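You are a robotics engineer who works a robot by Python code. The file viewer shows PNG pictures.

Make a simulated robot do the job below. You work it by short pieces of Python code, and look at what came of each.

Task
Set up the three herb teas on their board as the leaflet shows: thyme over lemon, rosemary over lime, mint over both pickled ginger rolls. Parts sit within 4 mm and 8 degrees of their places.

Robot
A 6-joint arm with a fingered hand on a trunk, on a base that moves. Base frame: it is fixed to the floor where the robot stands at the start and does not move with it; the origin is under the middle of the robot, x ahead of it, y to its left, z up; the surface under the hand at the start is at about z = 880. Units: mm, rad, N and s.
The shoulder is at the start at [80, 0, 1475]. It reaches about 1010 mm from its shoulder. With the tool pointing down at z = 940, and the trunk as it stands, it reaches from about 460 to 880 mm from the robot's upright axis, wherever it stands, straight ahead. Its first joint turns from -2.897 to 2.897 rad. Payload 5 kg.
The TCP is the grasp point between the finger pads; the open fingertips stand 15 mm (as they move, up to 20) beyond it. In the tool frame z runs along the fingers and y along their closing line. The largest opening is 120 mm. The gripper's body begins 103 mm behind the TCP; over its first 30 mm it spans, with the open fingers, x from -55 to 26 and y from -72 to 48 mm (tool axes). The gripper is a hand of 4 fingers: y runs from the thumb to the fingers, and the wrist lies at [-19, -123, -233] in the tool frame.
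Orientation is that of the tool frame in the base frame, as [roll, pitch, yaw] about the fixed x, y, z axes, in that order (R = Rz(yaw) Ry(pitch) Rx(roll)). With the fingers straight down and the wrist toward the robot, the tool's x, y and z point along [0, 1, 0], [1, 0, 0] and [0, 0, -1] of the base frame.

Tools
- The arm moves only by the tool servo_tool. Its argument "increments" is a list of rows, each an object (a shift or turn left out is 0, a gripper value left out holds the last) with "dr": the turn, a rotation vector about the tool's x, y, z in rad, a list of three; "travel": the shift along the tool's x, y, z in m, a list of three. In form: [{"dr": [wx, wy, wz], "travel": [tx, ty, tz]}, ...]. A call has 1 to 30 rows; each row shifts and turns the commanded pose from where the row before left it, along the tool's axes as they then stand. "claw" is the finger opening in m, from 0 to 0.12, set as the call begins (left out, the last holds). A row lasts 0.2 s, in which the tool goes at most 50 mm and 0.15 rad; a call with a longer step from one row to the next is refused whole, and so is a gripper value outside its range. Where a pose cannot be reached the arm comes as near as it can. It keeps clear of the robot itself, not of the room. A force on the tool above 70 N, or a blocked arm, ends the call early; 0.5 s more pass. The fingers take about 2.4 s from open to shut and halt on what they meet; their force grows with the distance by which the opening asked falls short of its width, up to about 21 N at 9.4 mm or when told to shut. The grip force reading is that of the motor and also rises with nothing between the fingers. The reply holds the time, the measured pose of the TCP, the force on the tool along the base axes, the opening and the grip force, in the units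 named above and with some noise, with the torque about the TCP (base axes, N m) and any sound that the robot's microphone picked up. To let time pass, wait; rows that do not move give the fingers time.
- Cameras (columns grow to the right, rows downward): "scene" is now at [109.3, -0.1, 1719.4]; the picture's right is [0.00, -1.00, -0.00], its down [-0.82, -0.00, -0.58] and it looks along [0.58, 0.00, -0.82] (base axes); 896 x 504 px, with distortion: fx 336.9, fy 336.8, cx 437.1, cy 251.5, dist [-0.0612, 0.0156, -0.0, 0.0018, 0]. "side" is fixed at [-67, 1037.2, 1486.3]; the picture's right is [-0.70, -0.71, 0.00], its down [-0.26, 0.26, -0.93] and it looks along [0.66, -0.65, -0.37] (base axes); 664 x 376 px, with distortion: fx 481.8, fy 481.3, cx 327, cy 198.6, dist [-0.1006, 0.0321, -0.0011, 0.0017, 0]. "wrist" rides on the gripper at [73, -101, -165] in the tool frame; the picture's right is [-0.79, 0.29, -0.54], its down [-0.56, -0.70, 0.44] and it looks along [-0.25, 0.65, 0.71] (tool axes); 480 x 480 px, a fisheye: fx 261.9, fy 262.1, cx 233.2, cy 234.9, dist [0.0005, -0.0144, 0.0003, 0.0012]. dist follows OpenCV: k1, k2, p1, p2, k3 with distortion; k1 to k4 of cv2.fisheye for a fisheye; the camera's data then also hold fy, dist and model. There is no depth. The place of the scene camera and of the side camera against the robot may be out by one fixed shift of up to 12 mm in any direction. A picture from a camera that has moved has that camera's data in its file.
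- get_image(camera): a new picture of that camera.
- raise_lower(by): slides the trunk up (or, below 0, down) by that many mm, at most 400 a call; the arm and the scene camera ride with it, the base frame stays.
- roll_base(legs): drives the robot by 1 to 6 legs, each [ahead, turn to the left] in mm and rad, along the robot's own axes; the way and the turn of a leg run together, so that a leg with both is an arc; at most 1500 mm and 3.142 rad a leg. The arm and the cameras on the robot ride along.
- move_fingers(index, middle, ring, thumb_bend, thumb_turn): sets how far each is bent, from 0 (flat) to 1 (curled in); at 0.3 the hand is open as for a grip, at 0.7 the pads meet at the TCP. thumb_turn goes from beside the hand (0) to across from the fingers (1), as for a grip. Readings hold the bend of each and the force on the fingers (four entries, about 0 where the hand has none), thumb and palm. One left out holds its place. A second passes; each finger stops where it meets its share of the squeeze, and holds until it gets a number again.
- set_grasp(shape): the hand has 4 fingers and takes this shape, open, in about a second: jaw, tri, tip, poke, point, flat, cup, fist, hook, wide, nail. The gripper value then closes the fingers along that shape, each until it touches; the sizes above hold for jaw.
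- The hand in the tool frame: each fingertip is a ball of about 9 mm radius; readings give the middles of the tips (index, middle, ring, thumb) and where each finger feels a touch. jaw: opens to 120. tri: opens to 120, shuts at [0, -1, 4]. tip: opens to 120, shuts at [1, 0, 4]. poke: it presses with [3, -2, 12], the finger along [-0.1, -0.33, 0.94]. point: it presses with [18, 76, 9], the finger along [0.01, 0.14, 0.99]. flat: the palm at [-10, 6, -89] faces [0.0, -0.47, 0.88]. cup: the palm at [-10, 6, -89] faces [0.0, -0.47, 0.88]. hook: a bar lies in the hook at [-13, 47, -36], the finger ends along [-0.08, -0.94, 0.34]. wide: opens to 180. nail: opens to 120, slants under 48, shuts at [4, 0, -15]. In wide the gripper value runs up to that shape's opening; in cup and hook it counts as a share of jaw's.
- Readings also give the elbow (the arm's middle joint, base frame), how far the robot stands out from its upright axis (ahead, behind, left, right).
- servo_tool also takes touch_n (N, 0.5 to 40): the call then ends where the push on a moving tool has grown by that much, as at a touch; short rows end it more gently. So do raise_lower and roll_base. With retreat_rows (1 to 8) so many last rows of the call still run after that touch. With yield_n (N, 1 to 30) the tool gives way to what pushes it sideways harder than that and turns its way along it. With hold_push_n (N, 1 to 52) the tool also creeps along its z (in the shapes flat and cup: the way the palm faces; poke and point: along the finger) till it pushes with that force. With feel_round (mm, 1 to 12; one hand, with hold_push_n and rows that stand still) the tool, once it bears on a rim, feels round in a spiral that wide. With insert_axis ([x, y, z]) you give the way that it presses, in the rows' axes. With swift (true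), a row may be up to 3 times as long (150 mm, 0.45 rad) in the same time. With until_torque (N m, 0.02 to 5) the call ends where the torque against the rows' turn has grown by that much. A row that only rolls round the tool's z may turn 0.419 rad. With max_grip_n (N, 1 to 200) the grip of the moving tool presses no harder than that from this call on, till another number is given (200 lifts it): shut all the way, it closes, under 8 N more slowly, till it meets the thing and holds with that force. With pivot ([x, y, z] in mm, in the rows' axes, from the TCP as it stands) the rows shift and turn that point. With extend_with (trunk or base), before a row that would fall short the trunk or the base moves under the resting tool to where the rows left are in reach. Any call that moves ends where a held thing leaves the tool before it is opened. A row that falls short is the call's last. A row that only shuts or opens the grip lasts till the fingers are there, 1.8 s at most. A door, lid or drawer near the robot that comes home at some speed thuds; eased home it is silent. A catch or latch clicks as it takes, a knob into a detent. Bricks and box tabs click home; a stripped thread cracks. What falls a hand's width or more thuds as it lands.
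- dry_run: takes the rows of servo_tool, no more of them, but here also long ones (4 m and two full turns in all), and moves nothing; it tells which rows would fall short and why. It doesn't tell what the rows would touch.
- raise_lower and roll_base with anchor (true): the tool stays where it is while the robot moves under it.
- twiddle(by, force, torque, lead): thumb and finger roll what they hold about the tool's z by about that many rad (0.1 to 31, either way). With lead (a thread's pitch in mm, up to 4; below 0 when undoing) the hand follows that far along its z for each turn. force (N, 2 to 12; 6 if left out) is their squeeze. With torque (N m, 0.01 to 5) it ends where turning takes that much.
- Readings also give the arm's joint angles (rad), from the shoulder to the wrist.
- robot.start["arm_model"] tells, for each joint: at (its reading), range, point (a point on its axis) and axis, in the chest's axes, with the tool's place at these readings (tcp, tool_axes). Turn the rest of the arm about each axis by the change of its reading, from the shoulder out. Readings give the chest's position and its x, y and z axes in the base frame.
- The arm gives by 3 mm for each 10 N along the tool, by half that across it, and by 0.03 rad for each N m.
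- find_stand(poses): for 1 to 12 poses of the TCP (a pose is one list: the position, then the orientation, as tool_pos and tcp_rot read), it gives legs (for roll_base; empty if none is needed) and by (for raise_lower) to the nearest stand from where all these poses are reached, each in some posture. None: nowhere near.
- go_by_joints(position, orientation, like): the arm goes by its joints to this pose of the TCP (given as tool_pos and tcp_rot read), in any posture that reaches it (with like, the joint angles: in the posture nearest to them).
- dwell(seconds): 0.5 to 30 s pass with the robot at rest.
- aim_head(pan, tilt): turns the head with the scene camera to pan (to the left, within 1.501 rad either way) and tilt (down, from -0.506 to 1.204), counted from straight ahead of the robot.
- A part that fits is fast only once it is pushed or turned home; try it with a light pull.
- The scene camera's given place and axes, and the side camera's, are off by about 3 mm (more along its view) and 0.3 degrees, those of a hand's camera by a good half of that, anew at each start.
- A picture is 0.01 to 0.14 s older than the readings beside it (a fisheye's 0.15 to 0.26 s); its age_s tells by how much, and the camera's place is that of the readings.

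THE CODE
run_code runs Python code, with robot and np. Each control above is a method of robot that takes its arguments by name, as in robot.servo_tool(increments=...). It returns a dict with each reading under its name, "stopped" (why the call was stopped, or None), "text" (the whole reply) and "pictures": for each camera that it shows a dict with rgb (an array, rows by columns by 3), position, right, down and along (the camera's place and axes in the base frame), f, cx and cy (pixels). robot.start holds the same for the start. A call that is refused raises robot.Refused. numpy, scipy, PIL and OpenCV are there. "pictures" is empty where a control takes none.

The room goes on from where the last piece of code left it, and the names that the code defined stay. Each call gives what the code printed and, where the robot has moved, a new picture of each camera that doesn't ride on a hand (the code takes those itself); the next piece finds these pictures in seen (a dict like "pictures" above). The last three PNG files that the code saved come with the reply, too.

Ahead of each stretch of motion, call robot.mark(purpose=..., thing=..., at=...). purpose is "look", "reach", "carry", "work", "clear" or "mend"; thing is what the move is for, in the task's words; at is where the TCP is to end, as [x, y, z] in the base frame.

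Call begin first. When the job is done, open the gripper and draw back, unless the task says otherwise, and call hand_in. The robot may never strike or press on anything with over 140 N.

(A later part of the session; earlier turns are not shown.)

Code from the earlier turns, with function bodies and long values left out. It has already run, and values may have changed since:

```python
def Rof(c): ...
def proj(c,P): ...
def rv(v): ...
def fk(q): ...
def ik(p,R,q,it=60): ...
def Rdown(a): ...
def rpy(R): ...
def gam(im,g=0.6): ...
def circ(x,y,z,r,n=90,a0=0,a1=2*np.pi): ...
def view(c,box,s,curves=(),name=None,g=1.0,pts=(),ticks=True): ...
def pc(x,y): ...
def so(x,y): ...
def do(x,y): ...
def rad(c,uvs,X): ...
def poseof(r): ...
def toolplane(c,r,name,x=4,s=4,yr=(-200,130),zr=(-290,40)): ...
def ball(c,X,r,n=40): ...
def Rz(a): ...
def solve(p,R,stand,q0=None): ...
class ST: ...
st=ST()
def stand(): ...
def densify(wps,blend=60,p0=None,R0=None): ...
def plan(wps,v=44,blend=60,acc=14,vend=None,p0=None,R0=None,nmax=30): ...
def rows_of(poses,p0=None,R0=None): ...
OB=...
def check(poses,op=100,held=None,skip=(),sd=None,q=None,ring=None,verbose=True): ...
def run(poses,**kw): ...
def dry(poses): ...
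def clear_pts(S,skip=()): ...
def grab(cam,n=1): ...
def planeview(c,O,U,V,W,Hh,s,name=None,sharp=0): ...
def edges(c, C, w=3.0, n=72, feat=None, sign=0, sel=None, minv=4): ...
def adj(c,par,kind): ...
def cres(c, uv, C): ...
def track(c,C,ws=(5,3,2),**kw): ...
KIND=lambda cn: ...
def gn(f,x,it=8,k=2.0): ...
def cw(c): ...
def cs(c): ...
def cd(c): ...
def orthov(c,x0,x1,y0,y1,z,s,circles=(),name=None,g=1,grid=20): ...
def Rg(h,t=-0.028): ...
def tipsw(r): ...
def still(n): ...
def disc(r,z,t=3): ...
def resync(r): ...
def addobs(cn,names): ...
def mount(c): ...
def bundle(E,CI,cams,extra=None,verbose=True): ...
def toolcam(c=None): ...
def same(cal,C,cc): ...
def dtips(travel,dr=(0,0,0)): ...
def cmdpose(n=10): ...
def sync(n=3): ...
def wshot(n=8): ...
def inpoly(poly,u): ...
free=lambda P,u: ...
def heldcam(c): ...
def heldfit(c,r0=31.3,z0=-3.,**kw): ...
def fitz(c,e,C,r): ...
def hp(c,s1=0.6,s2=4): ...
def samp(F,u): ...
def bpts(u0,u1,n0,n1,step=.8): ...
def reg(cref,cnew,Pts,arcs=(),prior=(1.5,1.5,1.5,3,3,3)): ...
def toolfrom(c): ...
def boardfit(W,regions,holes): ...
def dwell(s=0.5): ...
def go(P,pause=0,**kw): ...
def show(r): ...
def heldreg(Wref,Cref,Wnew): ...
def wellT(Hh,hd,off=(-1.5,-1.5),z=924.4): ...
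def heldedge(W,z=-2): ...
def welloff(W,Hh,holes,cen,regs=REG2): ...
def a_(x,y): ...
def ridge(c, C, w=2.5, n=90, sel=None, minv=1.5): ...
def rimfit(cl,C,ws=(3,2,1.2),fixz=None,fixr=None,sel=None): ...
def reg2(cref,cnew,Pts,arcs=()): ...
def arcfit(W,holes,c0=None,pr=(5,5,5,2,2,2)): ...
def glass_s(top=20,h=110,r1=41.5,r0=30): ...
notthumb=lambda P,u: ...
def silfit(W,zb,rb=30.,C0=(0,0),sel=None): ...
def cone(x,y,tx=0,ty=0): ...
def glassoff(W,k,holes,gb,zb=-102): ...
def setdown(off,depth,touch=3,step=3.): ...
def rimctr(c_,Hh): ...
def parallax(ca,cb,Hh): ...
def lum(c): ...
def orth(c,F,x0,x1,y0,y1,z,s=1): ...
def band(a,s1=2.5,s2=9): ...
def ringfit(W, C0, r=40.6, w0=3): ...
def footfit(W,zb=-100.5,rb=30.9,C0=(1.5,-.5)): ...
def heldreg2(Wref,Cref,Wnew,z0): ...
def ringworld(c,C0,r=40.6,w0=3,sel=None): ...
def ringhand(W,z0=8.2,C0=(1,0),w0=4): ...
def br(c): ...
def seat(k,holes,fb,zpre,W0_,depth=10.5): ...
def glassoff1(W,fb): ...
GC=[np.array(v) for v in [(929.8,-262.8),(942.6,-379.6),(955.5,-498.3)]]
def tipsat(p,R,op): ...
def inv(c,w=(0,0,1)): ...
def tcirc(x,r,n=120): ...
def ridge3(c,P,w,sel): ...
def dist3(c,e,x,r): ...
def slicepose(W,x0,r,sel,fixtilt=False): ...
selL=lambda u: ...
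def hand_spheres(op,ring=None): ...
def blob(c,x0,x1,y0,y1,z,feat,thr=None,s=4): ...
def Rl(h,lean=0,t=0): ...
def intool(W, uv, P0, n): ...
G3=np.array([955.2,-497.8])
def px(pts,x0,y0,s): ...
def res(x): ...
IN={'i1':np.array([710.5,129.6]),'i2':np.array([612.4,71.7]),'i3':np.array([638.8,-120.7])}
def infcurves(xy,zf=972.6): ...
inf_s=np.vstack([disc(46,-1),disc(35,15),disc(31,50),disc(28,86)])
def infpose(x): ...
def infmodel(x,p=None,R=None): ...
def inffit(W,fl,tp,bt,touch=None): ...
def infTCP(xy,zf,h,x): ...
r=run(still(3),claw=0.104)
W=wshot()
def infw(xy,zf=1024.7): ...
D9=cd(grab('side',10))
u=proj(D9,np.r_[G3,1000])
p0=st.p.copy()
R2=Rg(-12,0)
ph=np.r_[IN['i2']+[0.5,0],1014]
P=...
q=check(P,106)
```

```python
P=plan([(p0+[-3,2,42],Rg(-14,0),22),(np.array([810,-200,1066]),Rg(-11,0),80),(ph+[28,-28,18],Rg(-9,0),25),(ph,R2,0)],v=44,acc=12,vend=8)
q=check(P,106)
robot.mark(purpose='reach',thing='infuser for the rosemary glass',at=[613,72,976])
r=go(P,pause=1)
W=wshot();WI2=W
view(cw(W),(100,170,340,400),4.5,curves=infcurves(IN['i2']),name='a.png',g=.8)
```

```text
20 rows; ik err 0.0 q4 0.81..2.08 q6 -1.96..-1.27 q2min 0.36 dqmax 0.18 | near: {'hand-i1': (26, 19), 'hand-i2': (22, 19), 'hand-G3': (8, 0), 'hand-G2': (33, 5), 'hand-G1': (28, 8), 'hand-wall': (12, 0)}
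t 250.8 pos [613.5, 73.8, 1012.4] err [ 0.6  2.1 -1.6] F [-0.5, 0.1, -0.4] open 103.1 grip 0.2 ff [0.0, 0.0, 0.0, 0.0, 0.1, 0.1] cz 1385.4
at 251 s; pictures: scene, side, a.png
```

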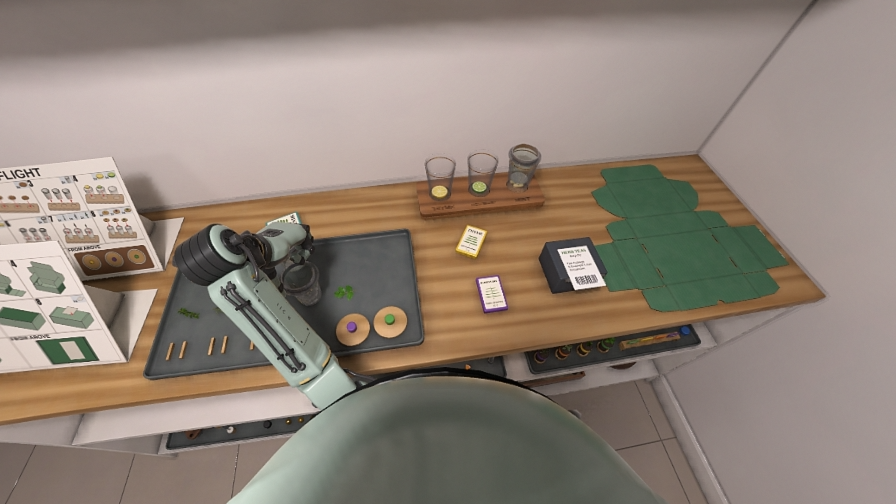

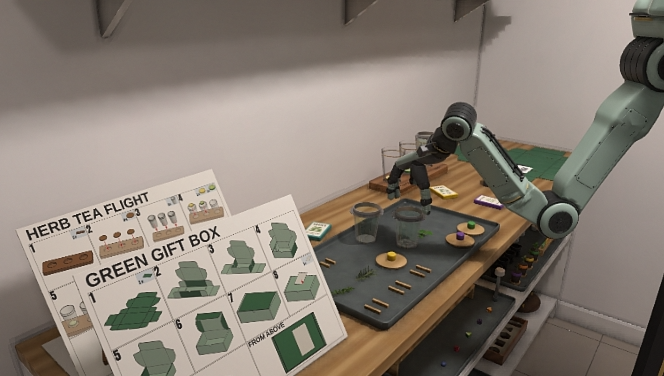

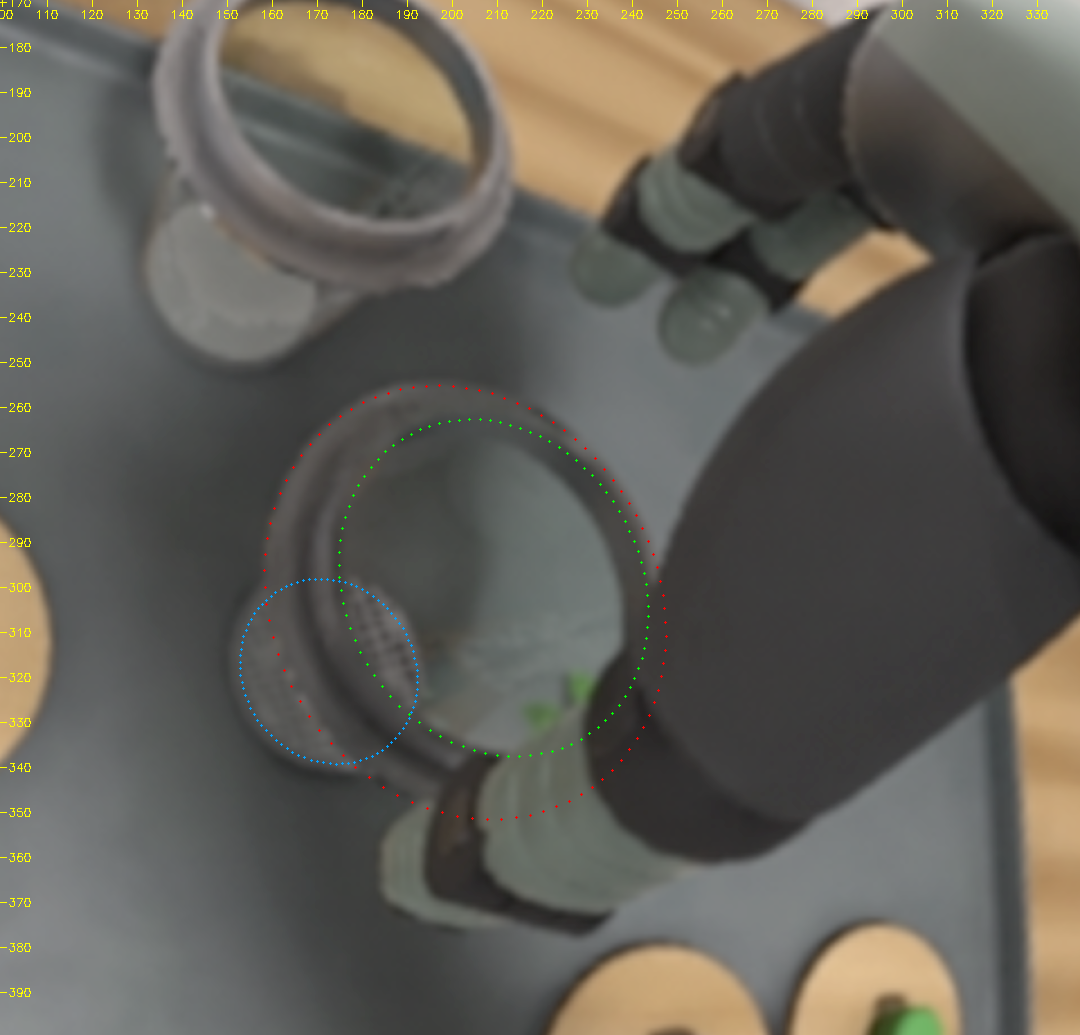

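```python
pg=np.r_[IN['i2']+[0.5,-0.6],977.3]
P=plan([(pg,R2,0)],v=14,acc=8,vend=5)
r=go(P)
r=run(still(5),claw=0.06,max_grip_n=6);print(r['fingertips'])
W=wshot();WI2b=W
view(cw(W),(130,170,340,400),4.5,curves=infcurves(IN['i2']),name='a.png',g=.8)
```

```text
t 252.0 pos [611.2, 71.4, 976.0] err [-1.7  0.3 -1.3] F [0.8, 0.4, 0.0] open 103.1 grip 0.0 ff [0.0, 0.0, 0.0, 0.0, 0.1, 0.1] cz 1385.4  
t 254.4 pos [611.5, 70.9, 976.2] err [-1.4 -0.2 -1.1] F [-0.3, 0.7, -0.2] open 84.3 grip 6.2 ff [3.0, 2.4, 0.1, 0.0, 5.4, 0.0] cz 1385.5  {'mean force': [-0.1, -0.07, -0.11], 'touch': [[8.8, 44.0, 4.9], [-10.3, 43.6, 4.0], None, [-0.4, -45.4, 2.7]]}
[[10.7, 49.8, 5.0], [-10.8, 52.2, 5.1], [-33.2, -5.7, -77.8], [-0.3, -52.0, 2.9]]
at 254 s; pictures: scene, side, a.png
```

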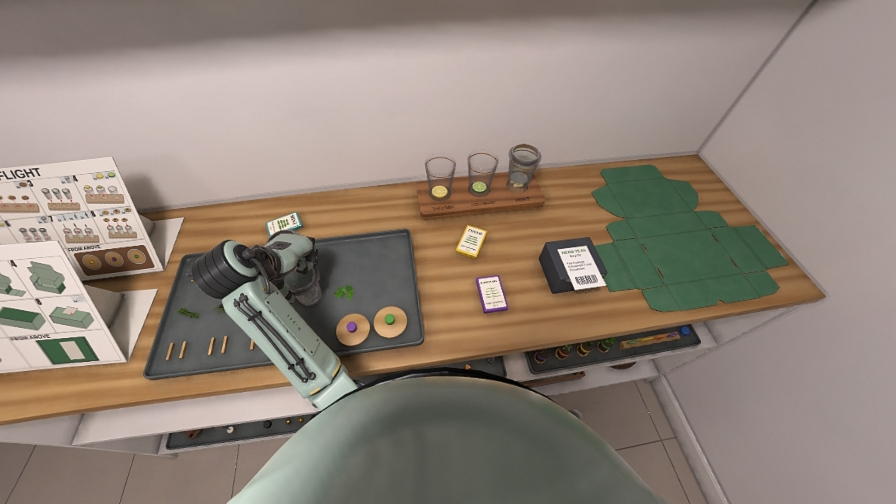

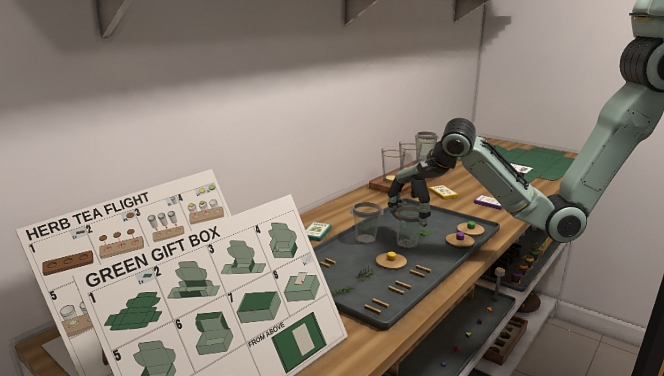

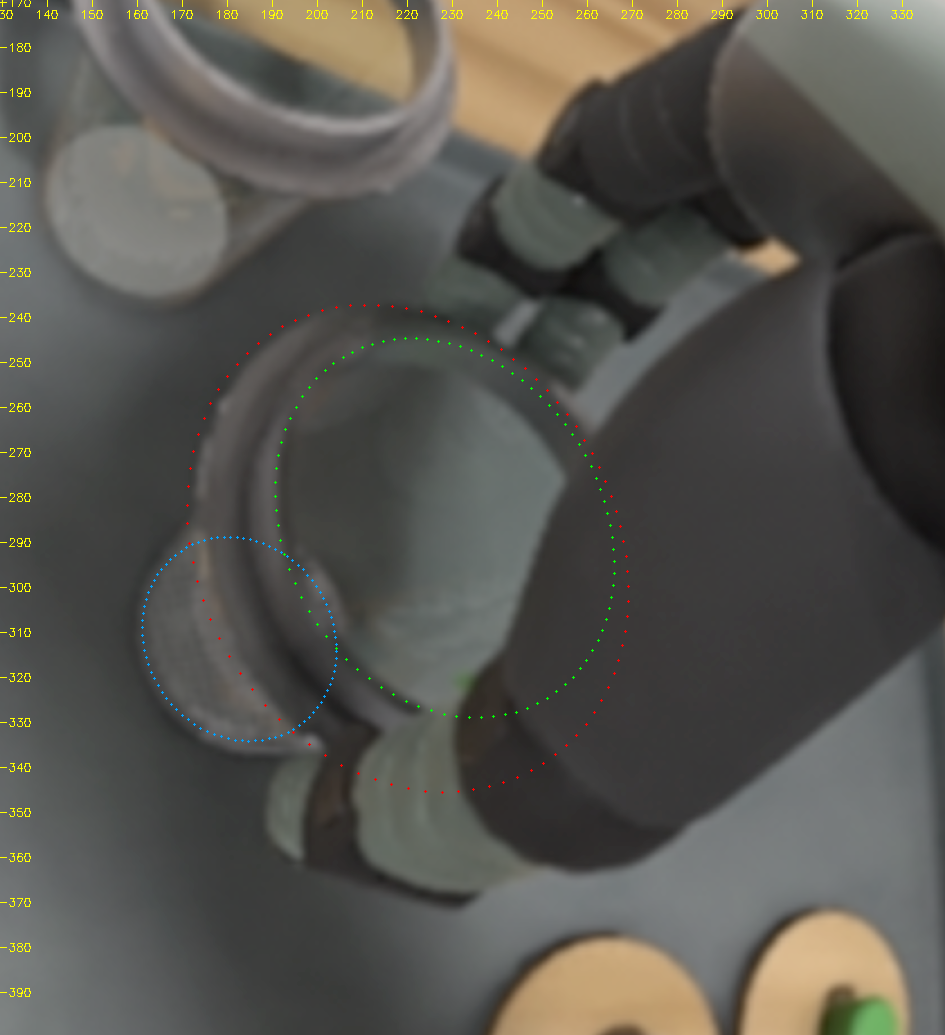

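```python
robot.mark(purpose='carry',thing='infuser for the rosemary glass',at=[943,-380,1028])
OB.pop('i2',None)
p0=st.p.copy()
P1=plan([(p0+[1,-1.5,22],st.R,0)],v=10,acc=5,vend=10)
r=go(P1);print(r['fingertips'])
G2=np.array(GC[1]);Rp=Rg(-8,0);pr=np.r_[G2+[0.5,0],1130]
P=plan([(p0+[16,-30,52],Rg(-10,0),30),(np.array([800,-215,1130]),Rg(-8,0),70),(pr+[-25,25,8],Rp,25),(pr,Rp,0)],v=38,acc=11,vend=6)
check(P,86,held=inf_s+[0,0,5,0]);print([p.round(0) for p,R in P])
```

```text
t 255.5 pos [614.5, 68.8, 999.0] err [ 0.6 -0.8 -0.3] F [-0.5, 0.0, -0.4] open 84.4 grip 6.3 ff [3.1, 2.4, 0.0, 0.1, 5.3, 0.0] cz 1385.4  {'touch': [[9.1, 43.3, 3.9], [-11.8, 44.0, 3.2], None, [-1.3, -43.5, 2.5]]}
[[10.7, 49.8, 5.0], [-10.8, 52.2, 5.1], [-33.5, -4.8, -78.3], [-0.3, -52.0, 2.9]]
20 rows; ik err 0.0 q4 1.21..2.13 q6 -1.98..-1.56 q2min 0.34 dqmax 0.11 | near: {'hand-i1': (28, 0), 'hand-wall': (15, 19), 'held-i1': (31, 0), 'held-G2': (11, 19), 'held-G1': (16, 13), 'held-top': (33, 0)}
[array([ 618.,   63., 1007.]), array([ 625.,   48., 1020.]), array([ 640.,   24., 1036.]), array([ 660.,   -5., 1047.]), array([ 679.,  -34., 1059.]), array([ 699.,  -64., 1071.]), array([ 719.,  -93., 1082.]), array([ 738., -122., 1094.]), array([ 758., -152., 1105.]), array([ 778., -181., 1116.]), array([ 799., -210., 1124.]), array([ 821., -239., 1130.]), array([ 845., -268., 1133.]), array([ 869., -296., 1135.]), array([ 890., -322., 1136.]), array([ 908., -343., 1137.]), array([ 923., -359., 1136.]), array([ 933., -370., 1133.]), array([ 940., -377., 1131.]), array([ 943., -380., 1130.])]
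at 256 s; pictures: scene, side
```

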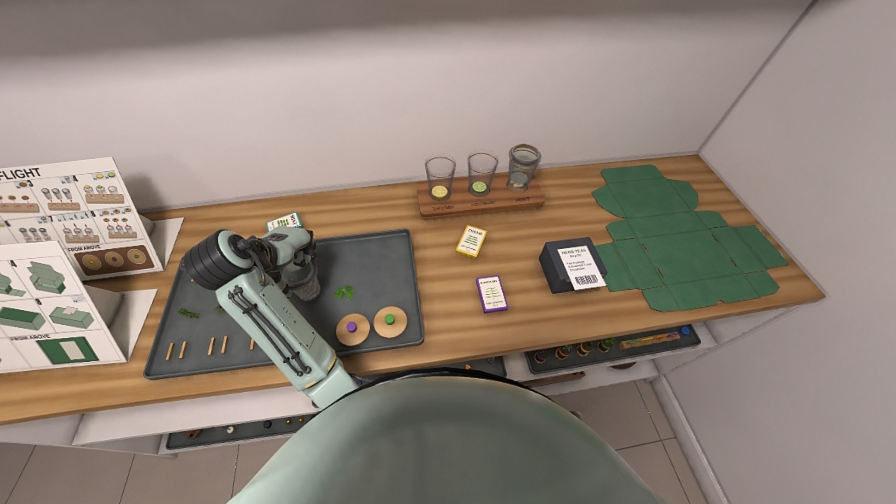

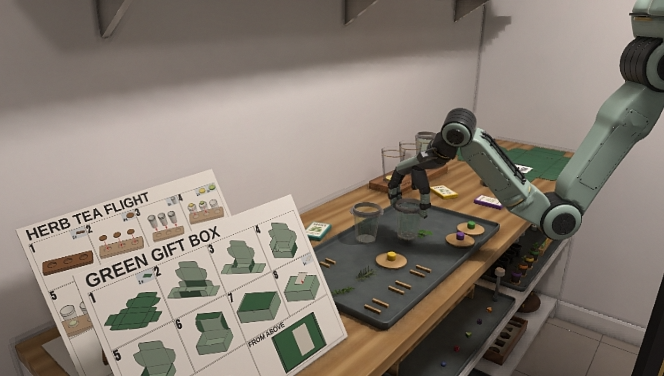

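```python
W=wshot();WI2c=W
view(heldcam(W),(140,210,290,360),7,curves=infmodel([-1.2,-0.3,3.0,0,0]),name='a.png',g=.7)
```

```text
at 256 s; pictures: a.png
```

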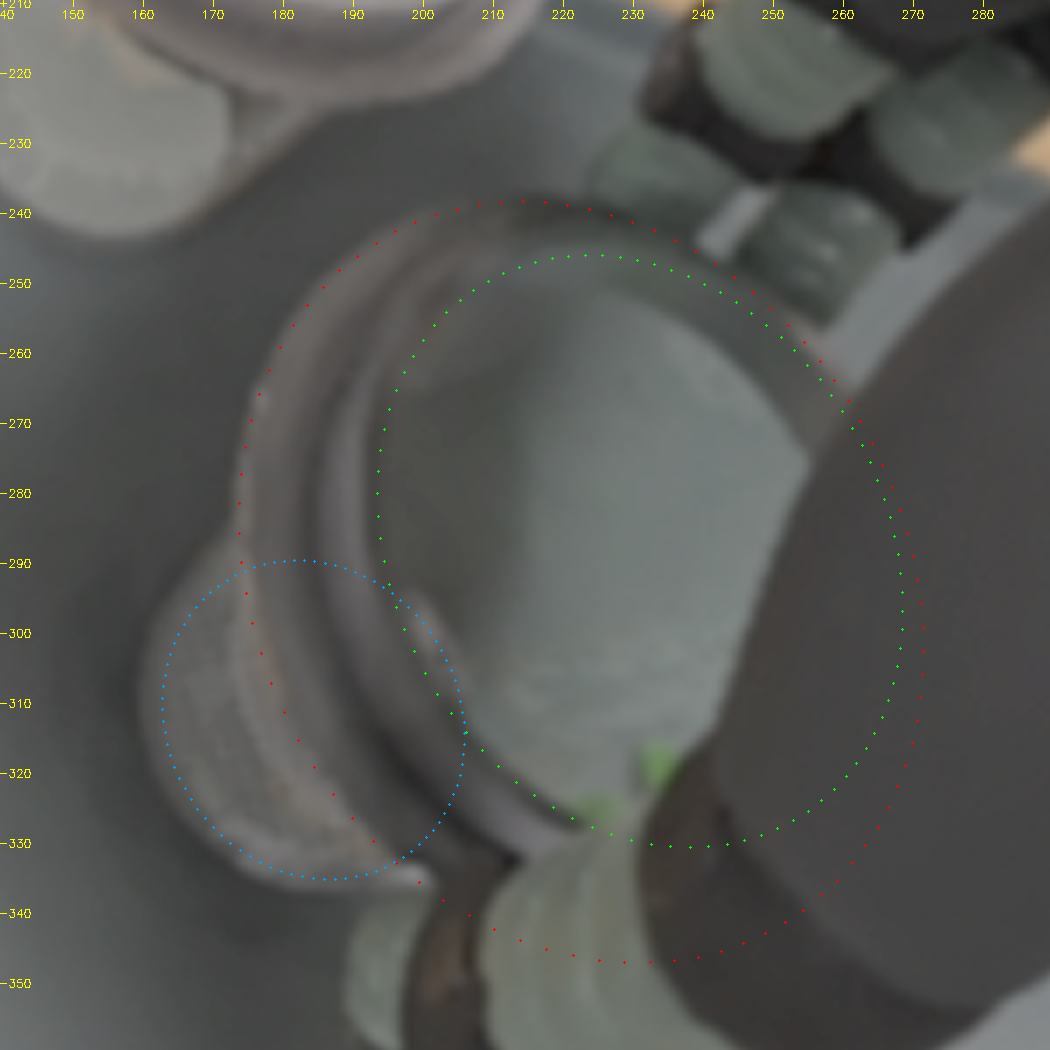

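```python
x2=np.array([-1.0,-0.3,3.0,0,0.005])
pb,Rb=infTCP(G2,1042,-8,x2);print(pb)
P=plan([(p0+[20,-32,50],Rg(-9,0),30),(np.array([805,-225,1134]),Rg(-8,0),70),(np.r_[pb[:2],1143],Rb,22),(pb,Rb,0)],v=34,acc=11,vend=3.5)
check(P,86,held=inf_s+[0,0,5,0],skip=('G2',));print([p.round(0) for p,R in P])
```

```text
[ 943.  -378.6 1045. ]
26 rows; ik err 0.0 q4 1.16..2.13 q6 -1.98..-1.40 q2min 0.34 dqmax 0.12 | near: {'hand-i1': (27, 0), 'hand-wall': (15, 25), 'held-i1': (30, 0), 'held-G3': (30, 25), 'held-G1': (19, 14), 'held-top': (32, 0)}
[array([ 618.,   62., 1006.]), array([ 628.,   48., 1019.]), array([ 643.,   24., 1033.]), array([ 660.,   -3., 1044.]), array([ 677.,  -29., 1055.]), array([ 694.,  -55., 1065.]), array([ 711.,  -81., 1076.]), array([ 729., -108., 1087.]), array([ 746., -134., 1097.]), array([ 763., -160., 1108.]), array([ 780., -187., 1118.]), array([ 799., -213., 1126.]), array([ 819., -238., 1132.]), array([ 840., -264., 1136.]), array([ 862., -289., 1138.]), array([ 884., -313., 1139.]), array([ 906., -338., 1141.]), array([ 926., -360., 1142.]), array([ 941., -377., 1133.]), array([ 943., -379., 1111.]), array([ 943., -379., 1091.]), array([ 943., -379., 1075.]), array([ 943., -379., 1062.]), array([ 943., -379., 1053.]), array([ 943., -379., 1047.]), array([ 943., -379., 1045.])]
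at 256 s; pictures: none, as the robot has not moved
```

```python
r=go(P,pause=1);print(r['fingertips'])
W=wshot();WI2d=W
view(cw(W),(120,200,300,380),6,curves=[circ(*G2,1011.2,40.6)]+infmodel(x2,*toolfrom(cw(W))),name='a.png',g=.8)
print(toolfrom(cw(W))[0])
```

```text
t 261.4 pos [943.0, -379.7, 1044.6] err [-0.  -1.1 -0.4] F [-0.2, -0.1, -0.3] open 85.5 grip 5.5 ff [2.9, 2.6, 0.1, 0.0, 5.5, 0.0] cz 1385.4  {'touch': [[9.7, 44.4, 4.2], [-9.9, 45.4, 4.1], None, [-1.7, -44.0, 4.4]]}
[[12.2, 50.3, 5.3], [-10.8, 52.2, 5.1], [-33.5, -4.8, -78.3], [-0.7, -51.9, 4.3]]
[ 943.5 -379.3 1045.1]
at 261 s; pictures: scene, side, a.png
```

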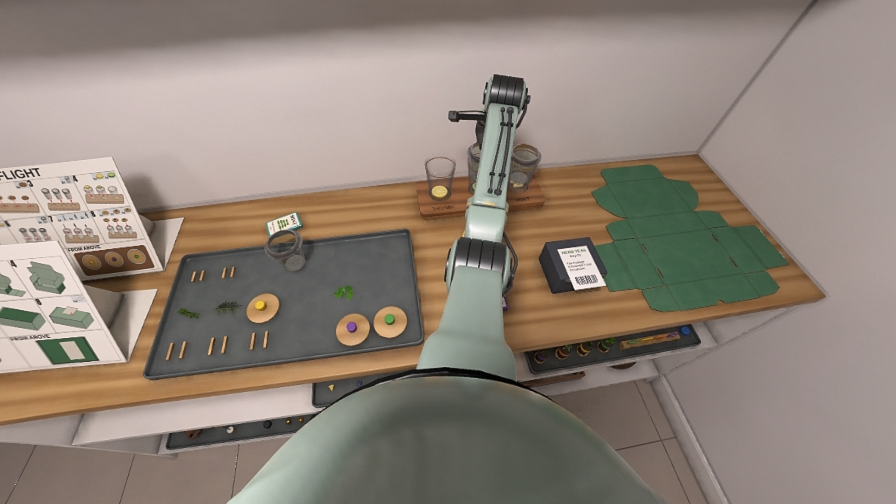

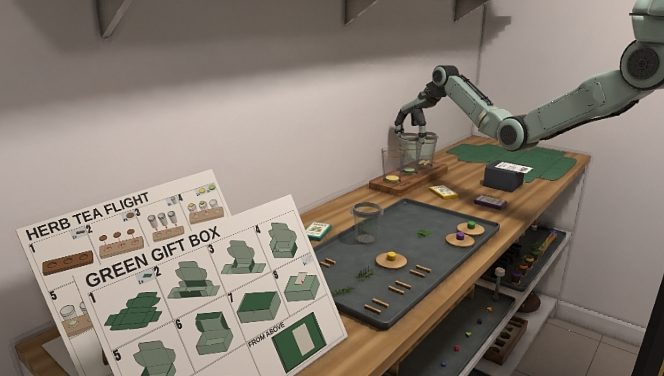

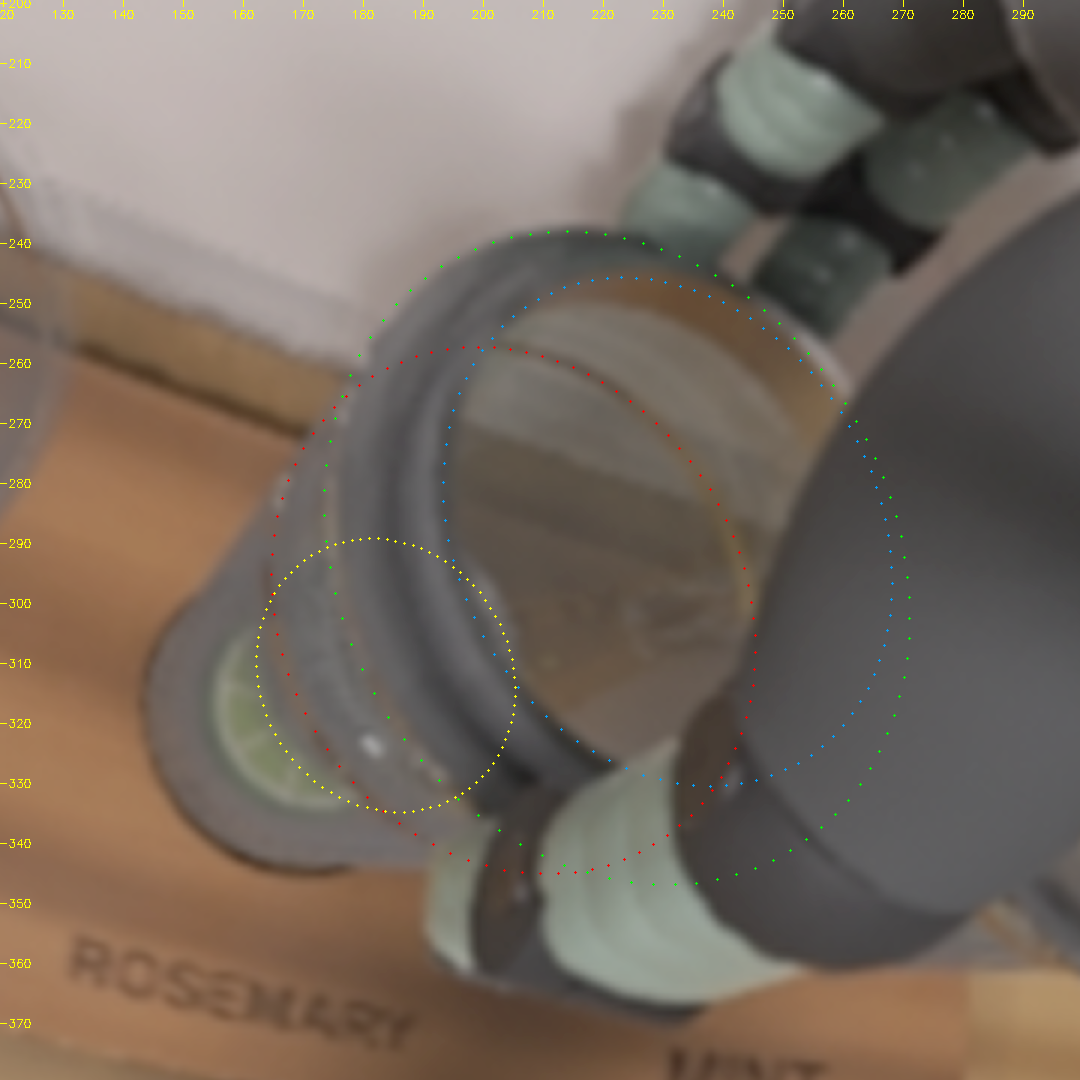

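```python
r=setdown([0.2,-1.4],22,touch=1.5,step=3)
print(st.r.get('touch'),st.r['finger forces'],st.p)
```

```text
t 263.5 pos [943.5, -377.7, 1026.9] err [ 0.7 -0.5  3.9] F [0.2, -0.1, 0.2] open 83.1 grip 5.9 ff [3.0, 2.3, 0.0, 0.0, 5.2, 0.0] cz 1385.4 STOP stopped in row 8: the force on the tool changed by as much as was asked; the commanded pose now lies on the row's line, as far along as the tool got {'touch': [[9.8, 43.0, 3.9], [-11.5, 43.7, 4.1], None, [-0.4, -44.1, 3.3]], 'stopped in row 8': "the force on the tool changed by as much as was asked; the commanded pose now lies on the row's line, as far along as the tool got"}
sync [-1.2  0.5 -0.3] [ 0.4  0.1 -0.2]
[[9.8, 43.0, 3.9], [-11.5, 43.7, 4.1], None, [-0.4, -44.1, 3.3]] [3.0, 2.3, 0.0, 0.0, 5.2, 0.0] [ 942.3 -377.2 1026.6]
at 264 s; pictures: scene, side
```

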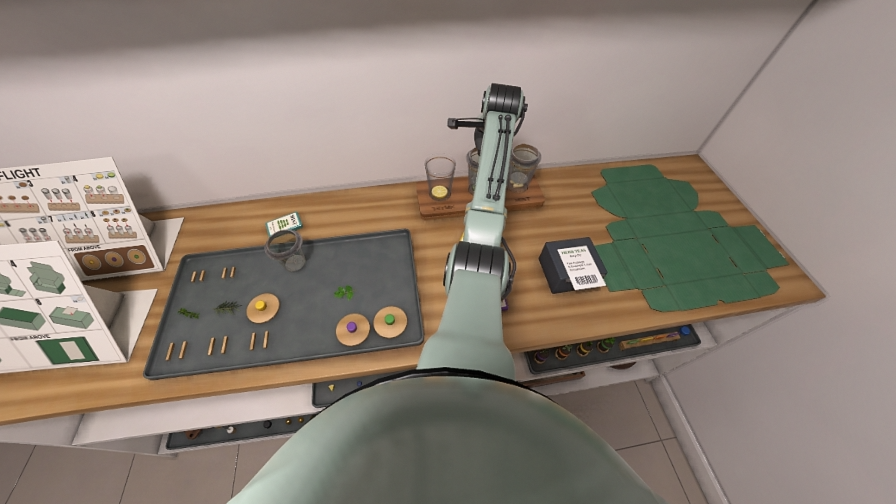

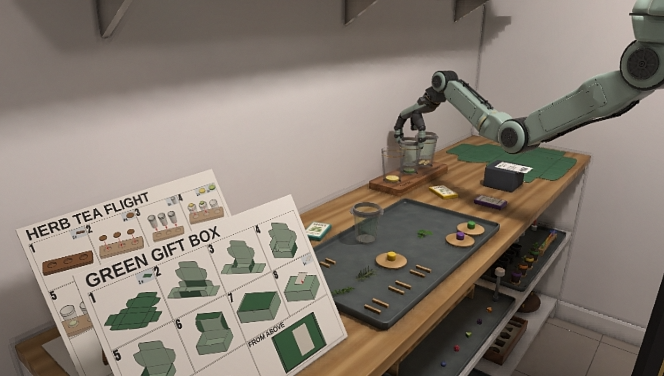

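```python
robot.mark(purpose='clear',thing='infuser for the rosemary glass',at=list(st.p+[0,0,45]))
r=run(still(2),claw=0.104)
W=wshot();WI2f=W
view(cw(W),(120,200,300,380),6,curves=[circ(*G2,1011.2,40.6)]+infw(G2,1023.5),name='a.png',g=.8)
OB['G2']=(943,-380,46,1035)
p0=st.p.copy()
R1=Rg(12,0);ph=np.r_[IN['i1']+[0.5,0],1014]
P=plan([(p0+[-3,2,50],Rg(-8,0),22),(np.array([820,-110,1068]),Rg(2,0),80),(ph+[12,-28,26],Rg(11,0),25),(ph,R1,0)],v=44,acc=12,vend=8)
q=check(P,106);print([p.round(0) for p,R in P])
```

```text
t 265.2 pos [943.6, -377.7, 1026.8] err [ 1.3 -0.5  0.2] F [-0.2, -0.1, 0.5] open 103.7 grip 0.1 ff [0.0, 0.1, 0.1, 0.0, 0.0, 0.0] cz 1385.4  {'mean force': [-0.05, 0.01, -0.04]}
18 rows; ik err 0.0 q4 1.17..1.83 q6 -1.77..-1.39 q2min 0.53 dqmax 0.11 | near: {'hand-i1': (22, 17), 'hand-G2': (6, 0), 'hand-G1': (32, 5), 'hand-wall': (11, 0)}
[array([ 942., -377., 1038.]), array([ 940., -375., 1062.]), array([ 928., -350., 1076.]), array([ 910., -310., 1075.]), array([ 892., -271., 1073.]), array([ 875., -232., 1072.]), array([ 857., -193., 1071.]), array([ 840., -153., 1069.]), array([ 822., -114., 1067.]), array([ 804.,  -75., 1063.]), array([ 786.,  -36., 1058.]), array([ 768.,    2., 1053.]), array([ 751.,   41., 1048.]), array([ 735.,   74., 1044.]), array([ 724.,  100., 1037.]), array([ 717.,  116., 1026.]), array([ 713.,  126., 1018.]), array([ 711.,  130., 1014.])]
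at 265 s; pictures: scene, side, a.png
```

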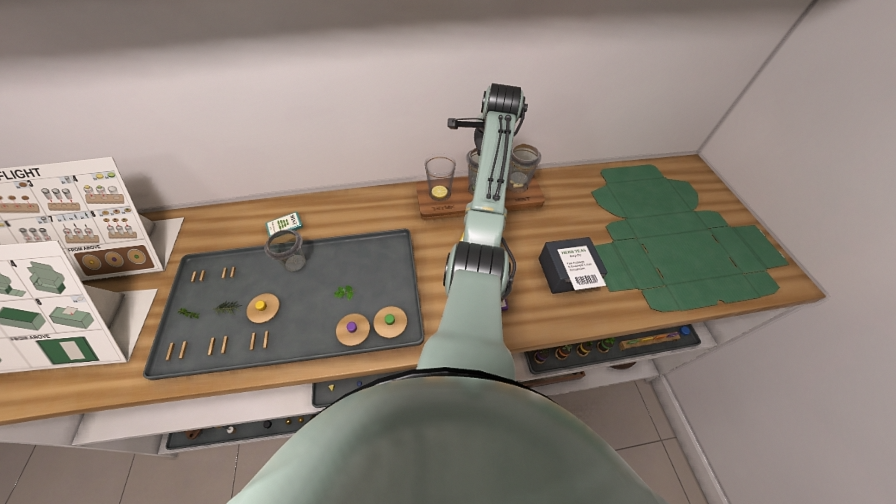

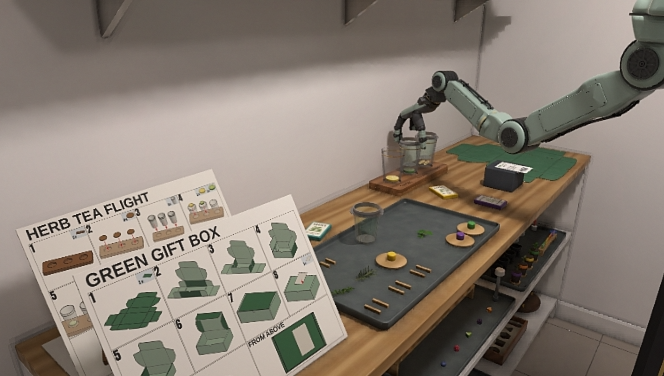

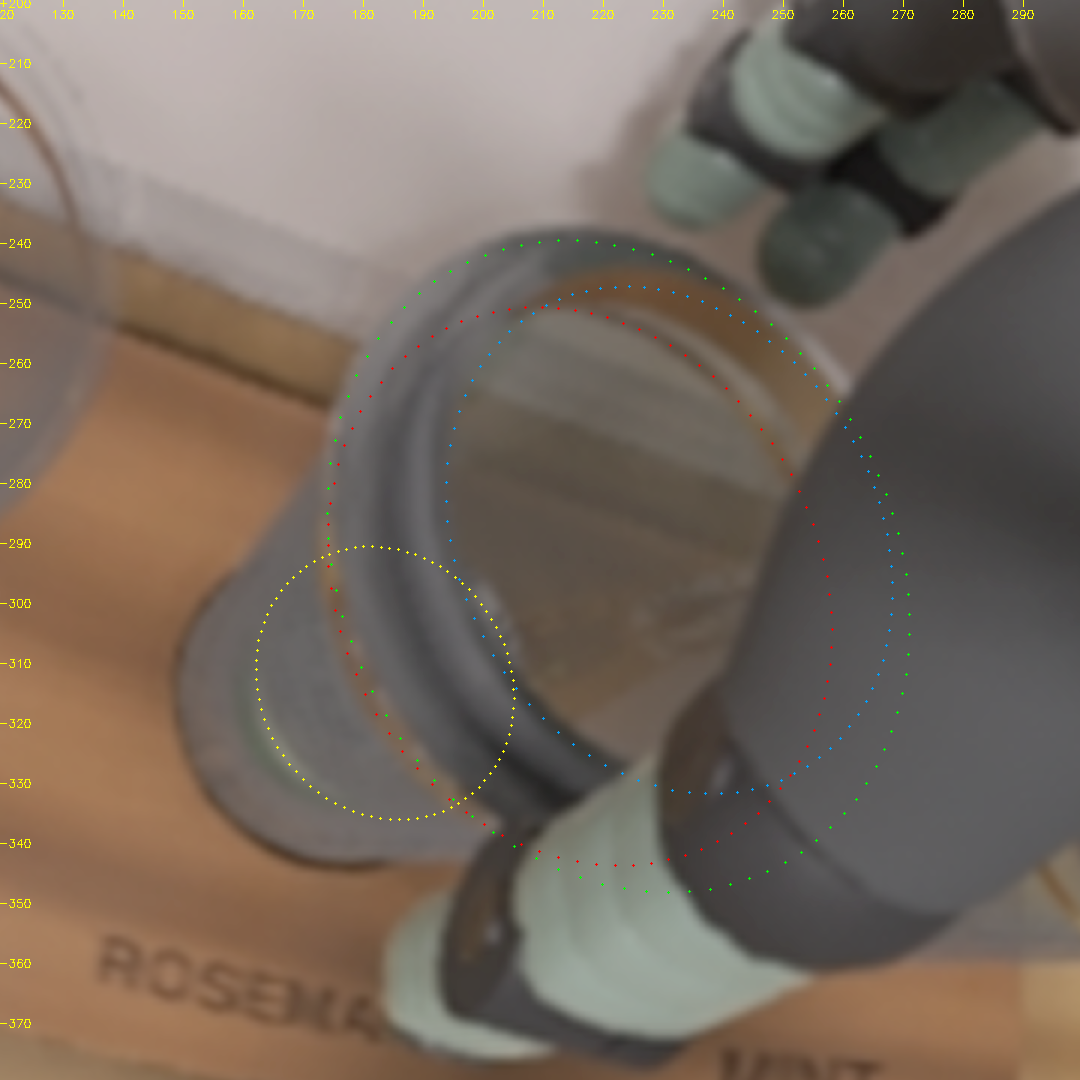

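```python
IC={3:np.array([953.7,-497.8]),2:np.array([944.3,-379.6])}
robot.mark(purpose='reach',thing='infuser for the thyme glass',at=[711,130,976])
r=go(P,pause=1)
W=wshot();WI1=W
view(cw(W),(100,170,340,400),4.5,curves=infcurves(IN['i1']),name='a.png',g=.8)
print(toolfrom(cw(W))[0])
```

```text
t 269.2 pos [710.5, 130.5, 1014.7] err [-0.5  0.9  0.7] F [-0.4, 0.0, 0.0] open 103.9 grip 0.0 ff [0.0, 0.0, 0.1, 0.0, 0.0, 0.0] cz 1385.5  
[ 710.5  131.2 1014.2]
at 269 s; pictures: scene, side, a.png
```

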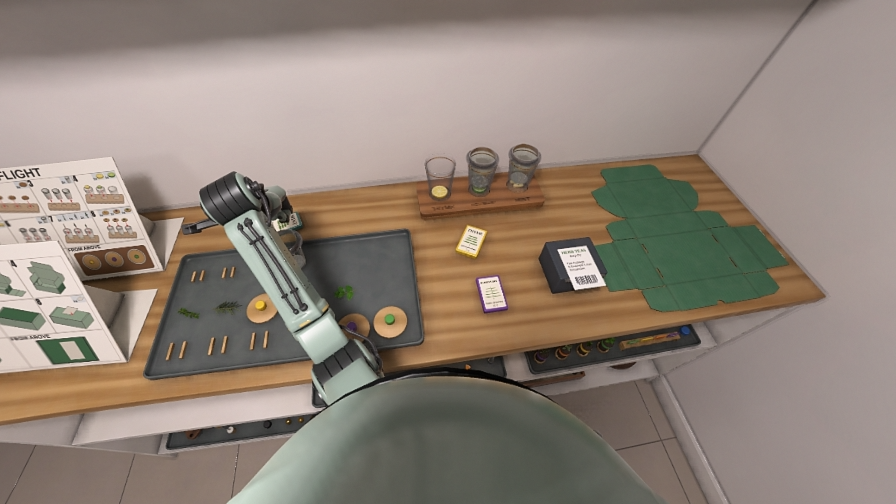

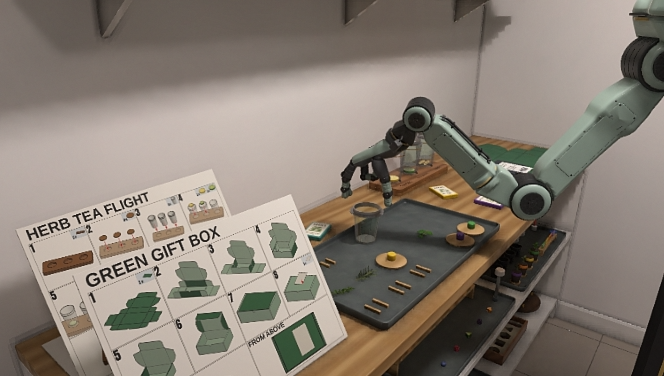

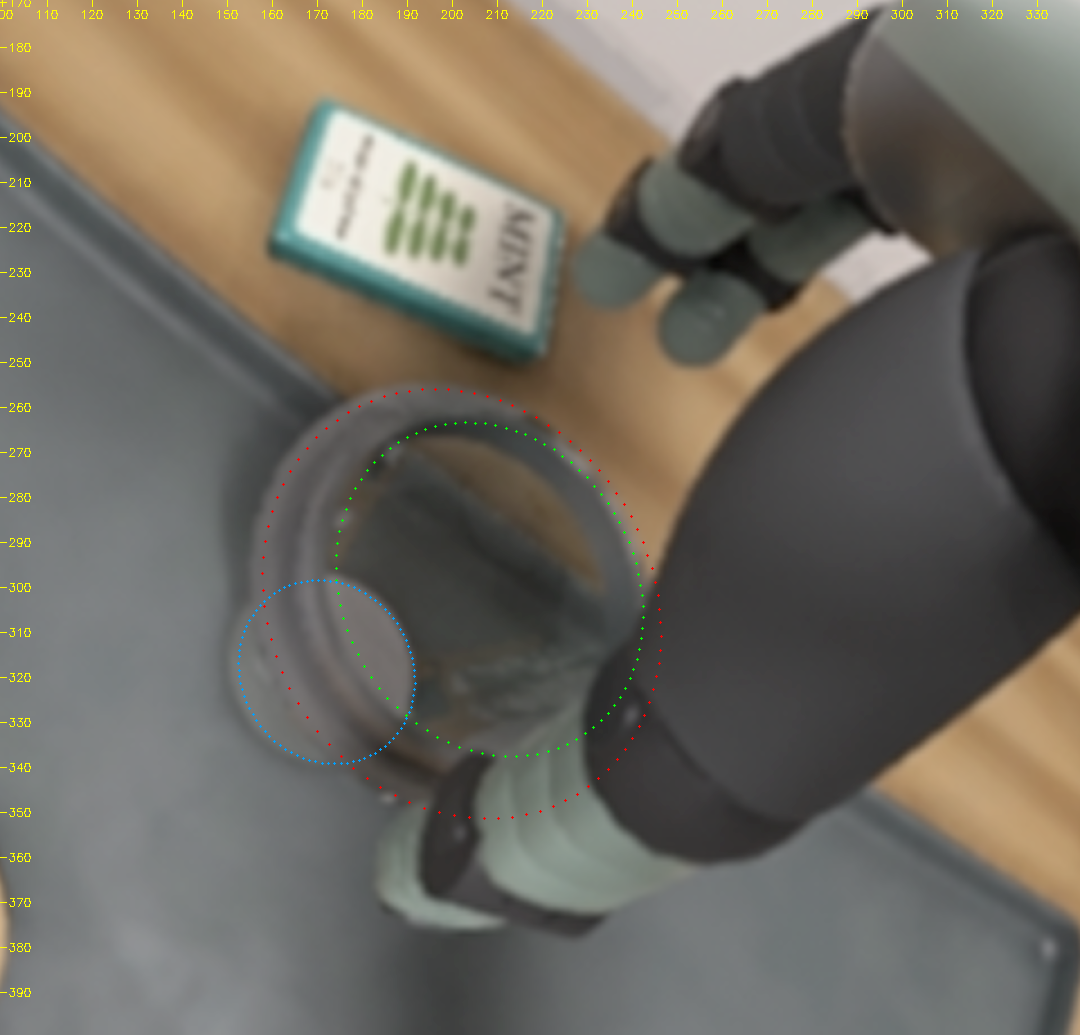

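```python
pg=np.array([711.3,131.2,976.0])
P=plan([(pg,R1,0)],v=14,acc=8,vend=5)
r=go(P)
r=run(still(5),claw=0.06,max_grip_n=6);print(r['fingertips'])
ok=r['touch'][0] is not None and r['touch'][1] is not None and r['touch'][3] is not None and max(r['touch'][i][2] for i in(0,1,3))<6.5
if ok:
    robot.mark(purpose='carry',thing='infuser for the thyme glass',at=[929,-262,1028])
    OB.pop('i1',None);p0=st.p.copy()
    r=go(plan([(p0+[0.5,-1.5,24],st.R,0)],v=10,acc=5,vend=10));print(r['fingertips'])
W=wshot();WI1c=W
view(heldcam(W),(140,210,290,360),7,curves=infmodel([-1.2,-0.3,3.0,0,0]),name='a.png',g=.7)
```

```text
t 270.6 pos [711.7, 131.5, 975.9] err [ 0.4  0.3 -0.1] F [0.3, -0.3, 0.7] open 103.9 grip 0.1 ff [0.1, 0.0, 0.1, 0.1, 0.0, 0.0] cz 1385.4  
t 272.4 pos [711.6, 131.4, 975.7] err [ 0.3  0.2 -0.3] F [-0.1, 0.8, 0.5] open 85.4 grip 6.1 ff [2.9, 2.7, 0.0, 0.1, 5.8, 0.1] cz 1385.4  {'mean force': [-0.08, 0.1, 0.13], 'touch': [[9.7, 43.8, 2.2], [-11.2, 44.6, 2.9], None, [-1.2, -44.0, 4.4]]}
[[11.7, 49.7, 4.5], [-10.5, 51.5, 5.7], [-32.8, -6.9, -75.3], [1.0, -52.3, 4.0]]
t 273.6 pos [712.6, 129.2, 999.5] err [ 0.8 -0.5 -0.5] F [-0.1, -0.2, -0.6] open 84.8 grip 6.0 ff [2.8, 2.8, 0.0, 0.1, 5.6, 0.0] cz 1385.4  {'touch': [[10.3, 43.5, 3.9], [-11.4, 45.4, 2.9], None, [-0.8, -44.0, 3.6]]}
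[[11.7, 49.7, 4.5], [-10.5, 51.5, 5.7], [-32.9, -6.1, -78.1], [1.0, -52.3, 4.0]]
at 274 s; pictures: scene, side, a.png
```

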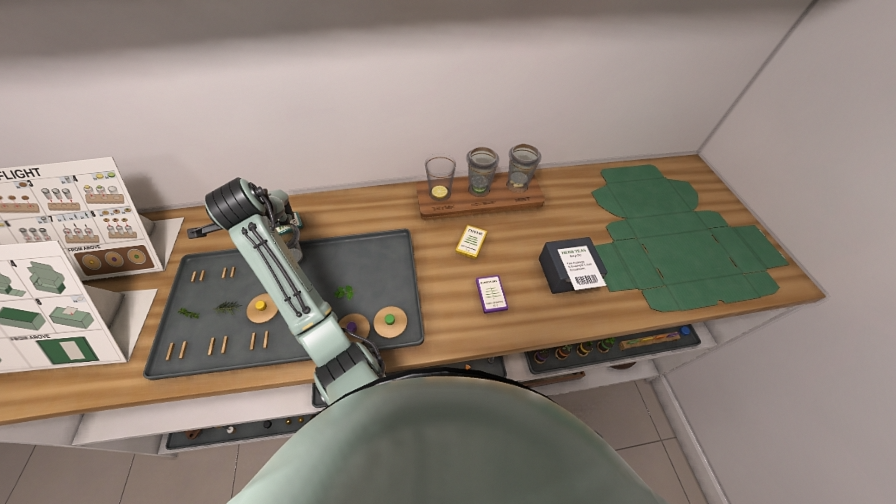

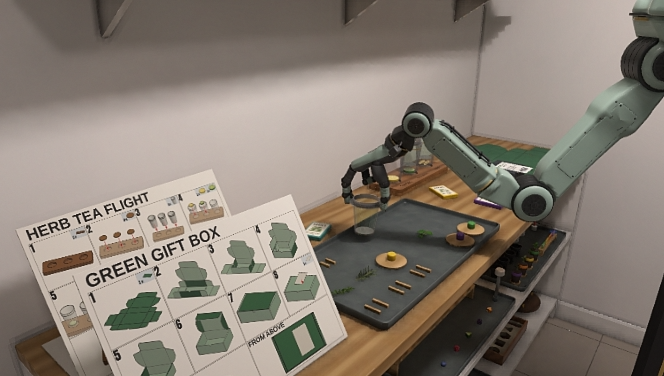

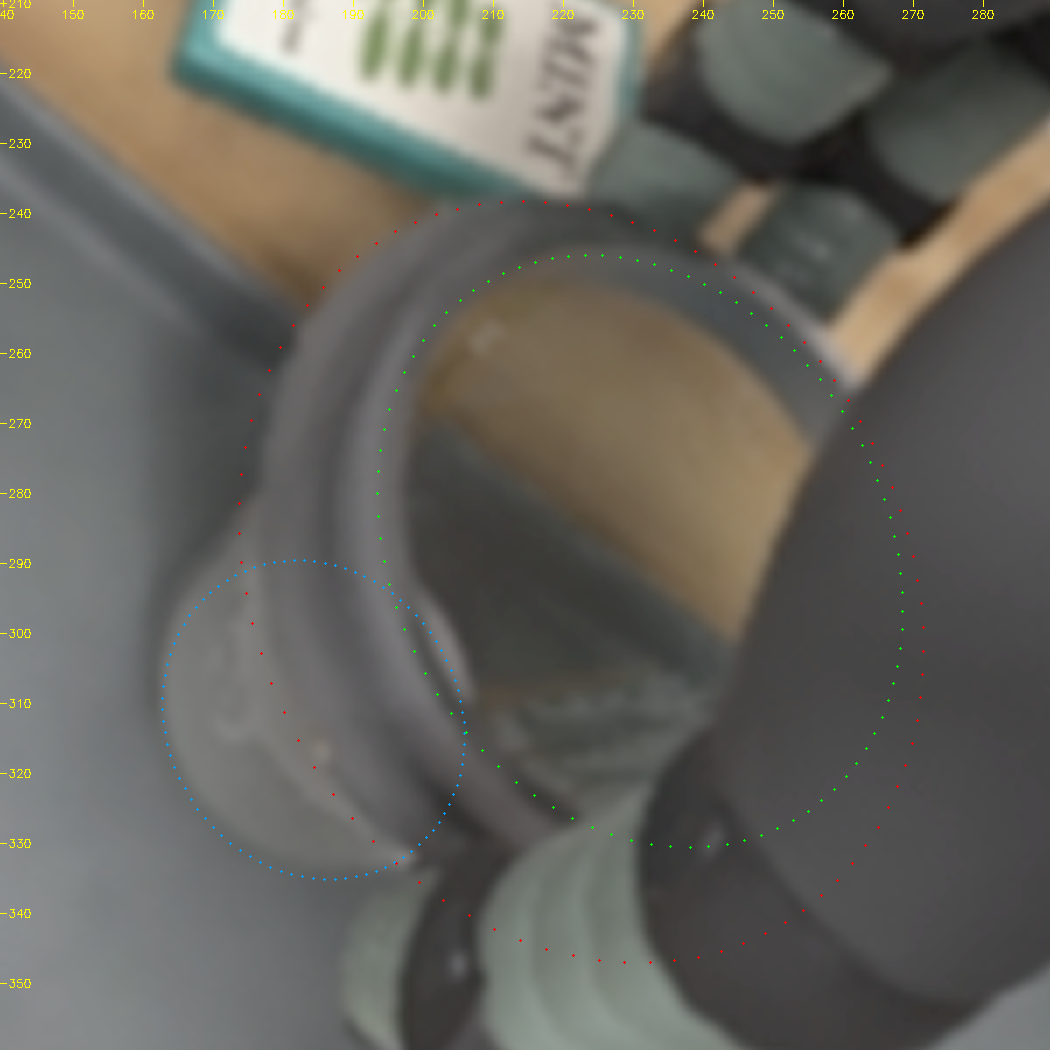

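```python
fl=px([(500,198),(400,230),(330,285),(285,365),(263,470),(270,580),(305,700),(800,300)],140,210,7)
tp=px([(600,245),(480,295),(425,380),(404,480),(420,590),(480,720),(560,800),(740,290)],140,210,7)
bt=px([(162,690),(180,610),(185,790),(250,850),(330,872),(435,610),(470,680)],140,210,7)
x1=inffit(W,fl,tp,bt,[[10,43.7,3.0+1.2],[-11.3,45,2.9+1.2],[-1,-44,4+1.2]])
view(heldcam(W),(140,210,290,360),7,curves=infmodel(x1),name='a.png',g=.7)
G1=np.array([929.2,-262.2])
pb,Rb=infTCP(G1,1042,0,x1);print(pb)
P=plan([(p0+[12,-30,62],Rg(10,0),30),(np.array([830,-110,1136]),Rg(3,0),70),(np.r_[pb[:2],1143],Rb,22),(pb,Rb,0)],v=34,acc=11,vend=3.5)
check(P,86,held=inf_s+[0,0,5,0],skip=('G1',));print([p.round(0) for p,R in P])
```

```text
fit [-2.5  1.1  2.5] [-0.1  1.5] 0.85
[ 928.1 -259.6 1044.5]
23 rows; ik err 0.0 q4 1.32..1.84 q6 -1.86..-1.48 q2min 0.52 dqmax 0.08 | near: {'hand-wall': (18, 22), 'held-G2': (30, 22), 'held-top': (34, 0)}
[array([ 714.,  123., 1008.]), array([ 720.,  111., 1024.]), array([ 730.,   87., 1044.]), array([ 744.,   60., 1057.]), array([ 758.,   33., 1070.]), array([ 771.,    6., 1082.]), array([ 785.,  -21., 1095.]), array([ 799.,  -49., 1107.]), array([ 813.,  -76., 1119.]), array([ 829., -104., 1128.]), array([ 845., -132., 1135.]), array([ 862., -159., 1138.]), array([ 880., -187., 1140.]), array([ 899., -215., 1141.]), array([ 915., -239., 1142.]), array([ 927., -258., 1132.]), array([ 928., -260., 1110.]), array([ 928., -260., 1090.]), array([ 928., -260., 1074.]), array([ 928., -260., 1062.]), array([ 928., -260., 1053.]), array([ 928., -260., 1047.]), array([ 928., -260., 1044.])]
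at 274 s; pictures: a.png
```

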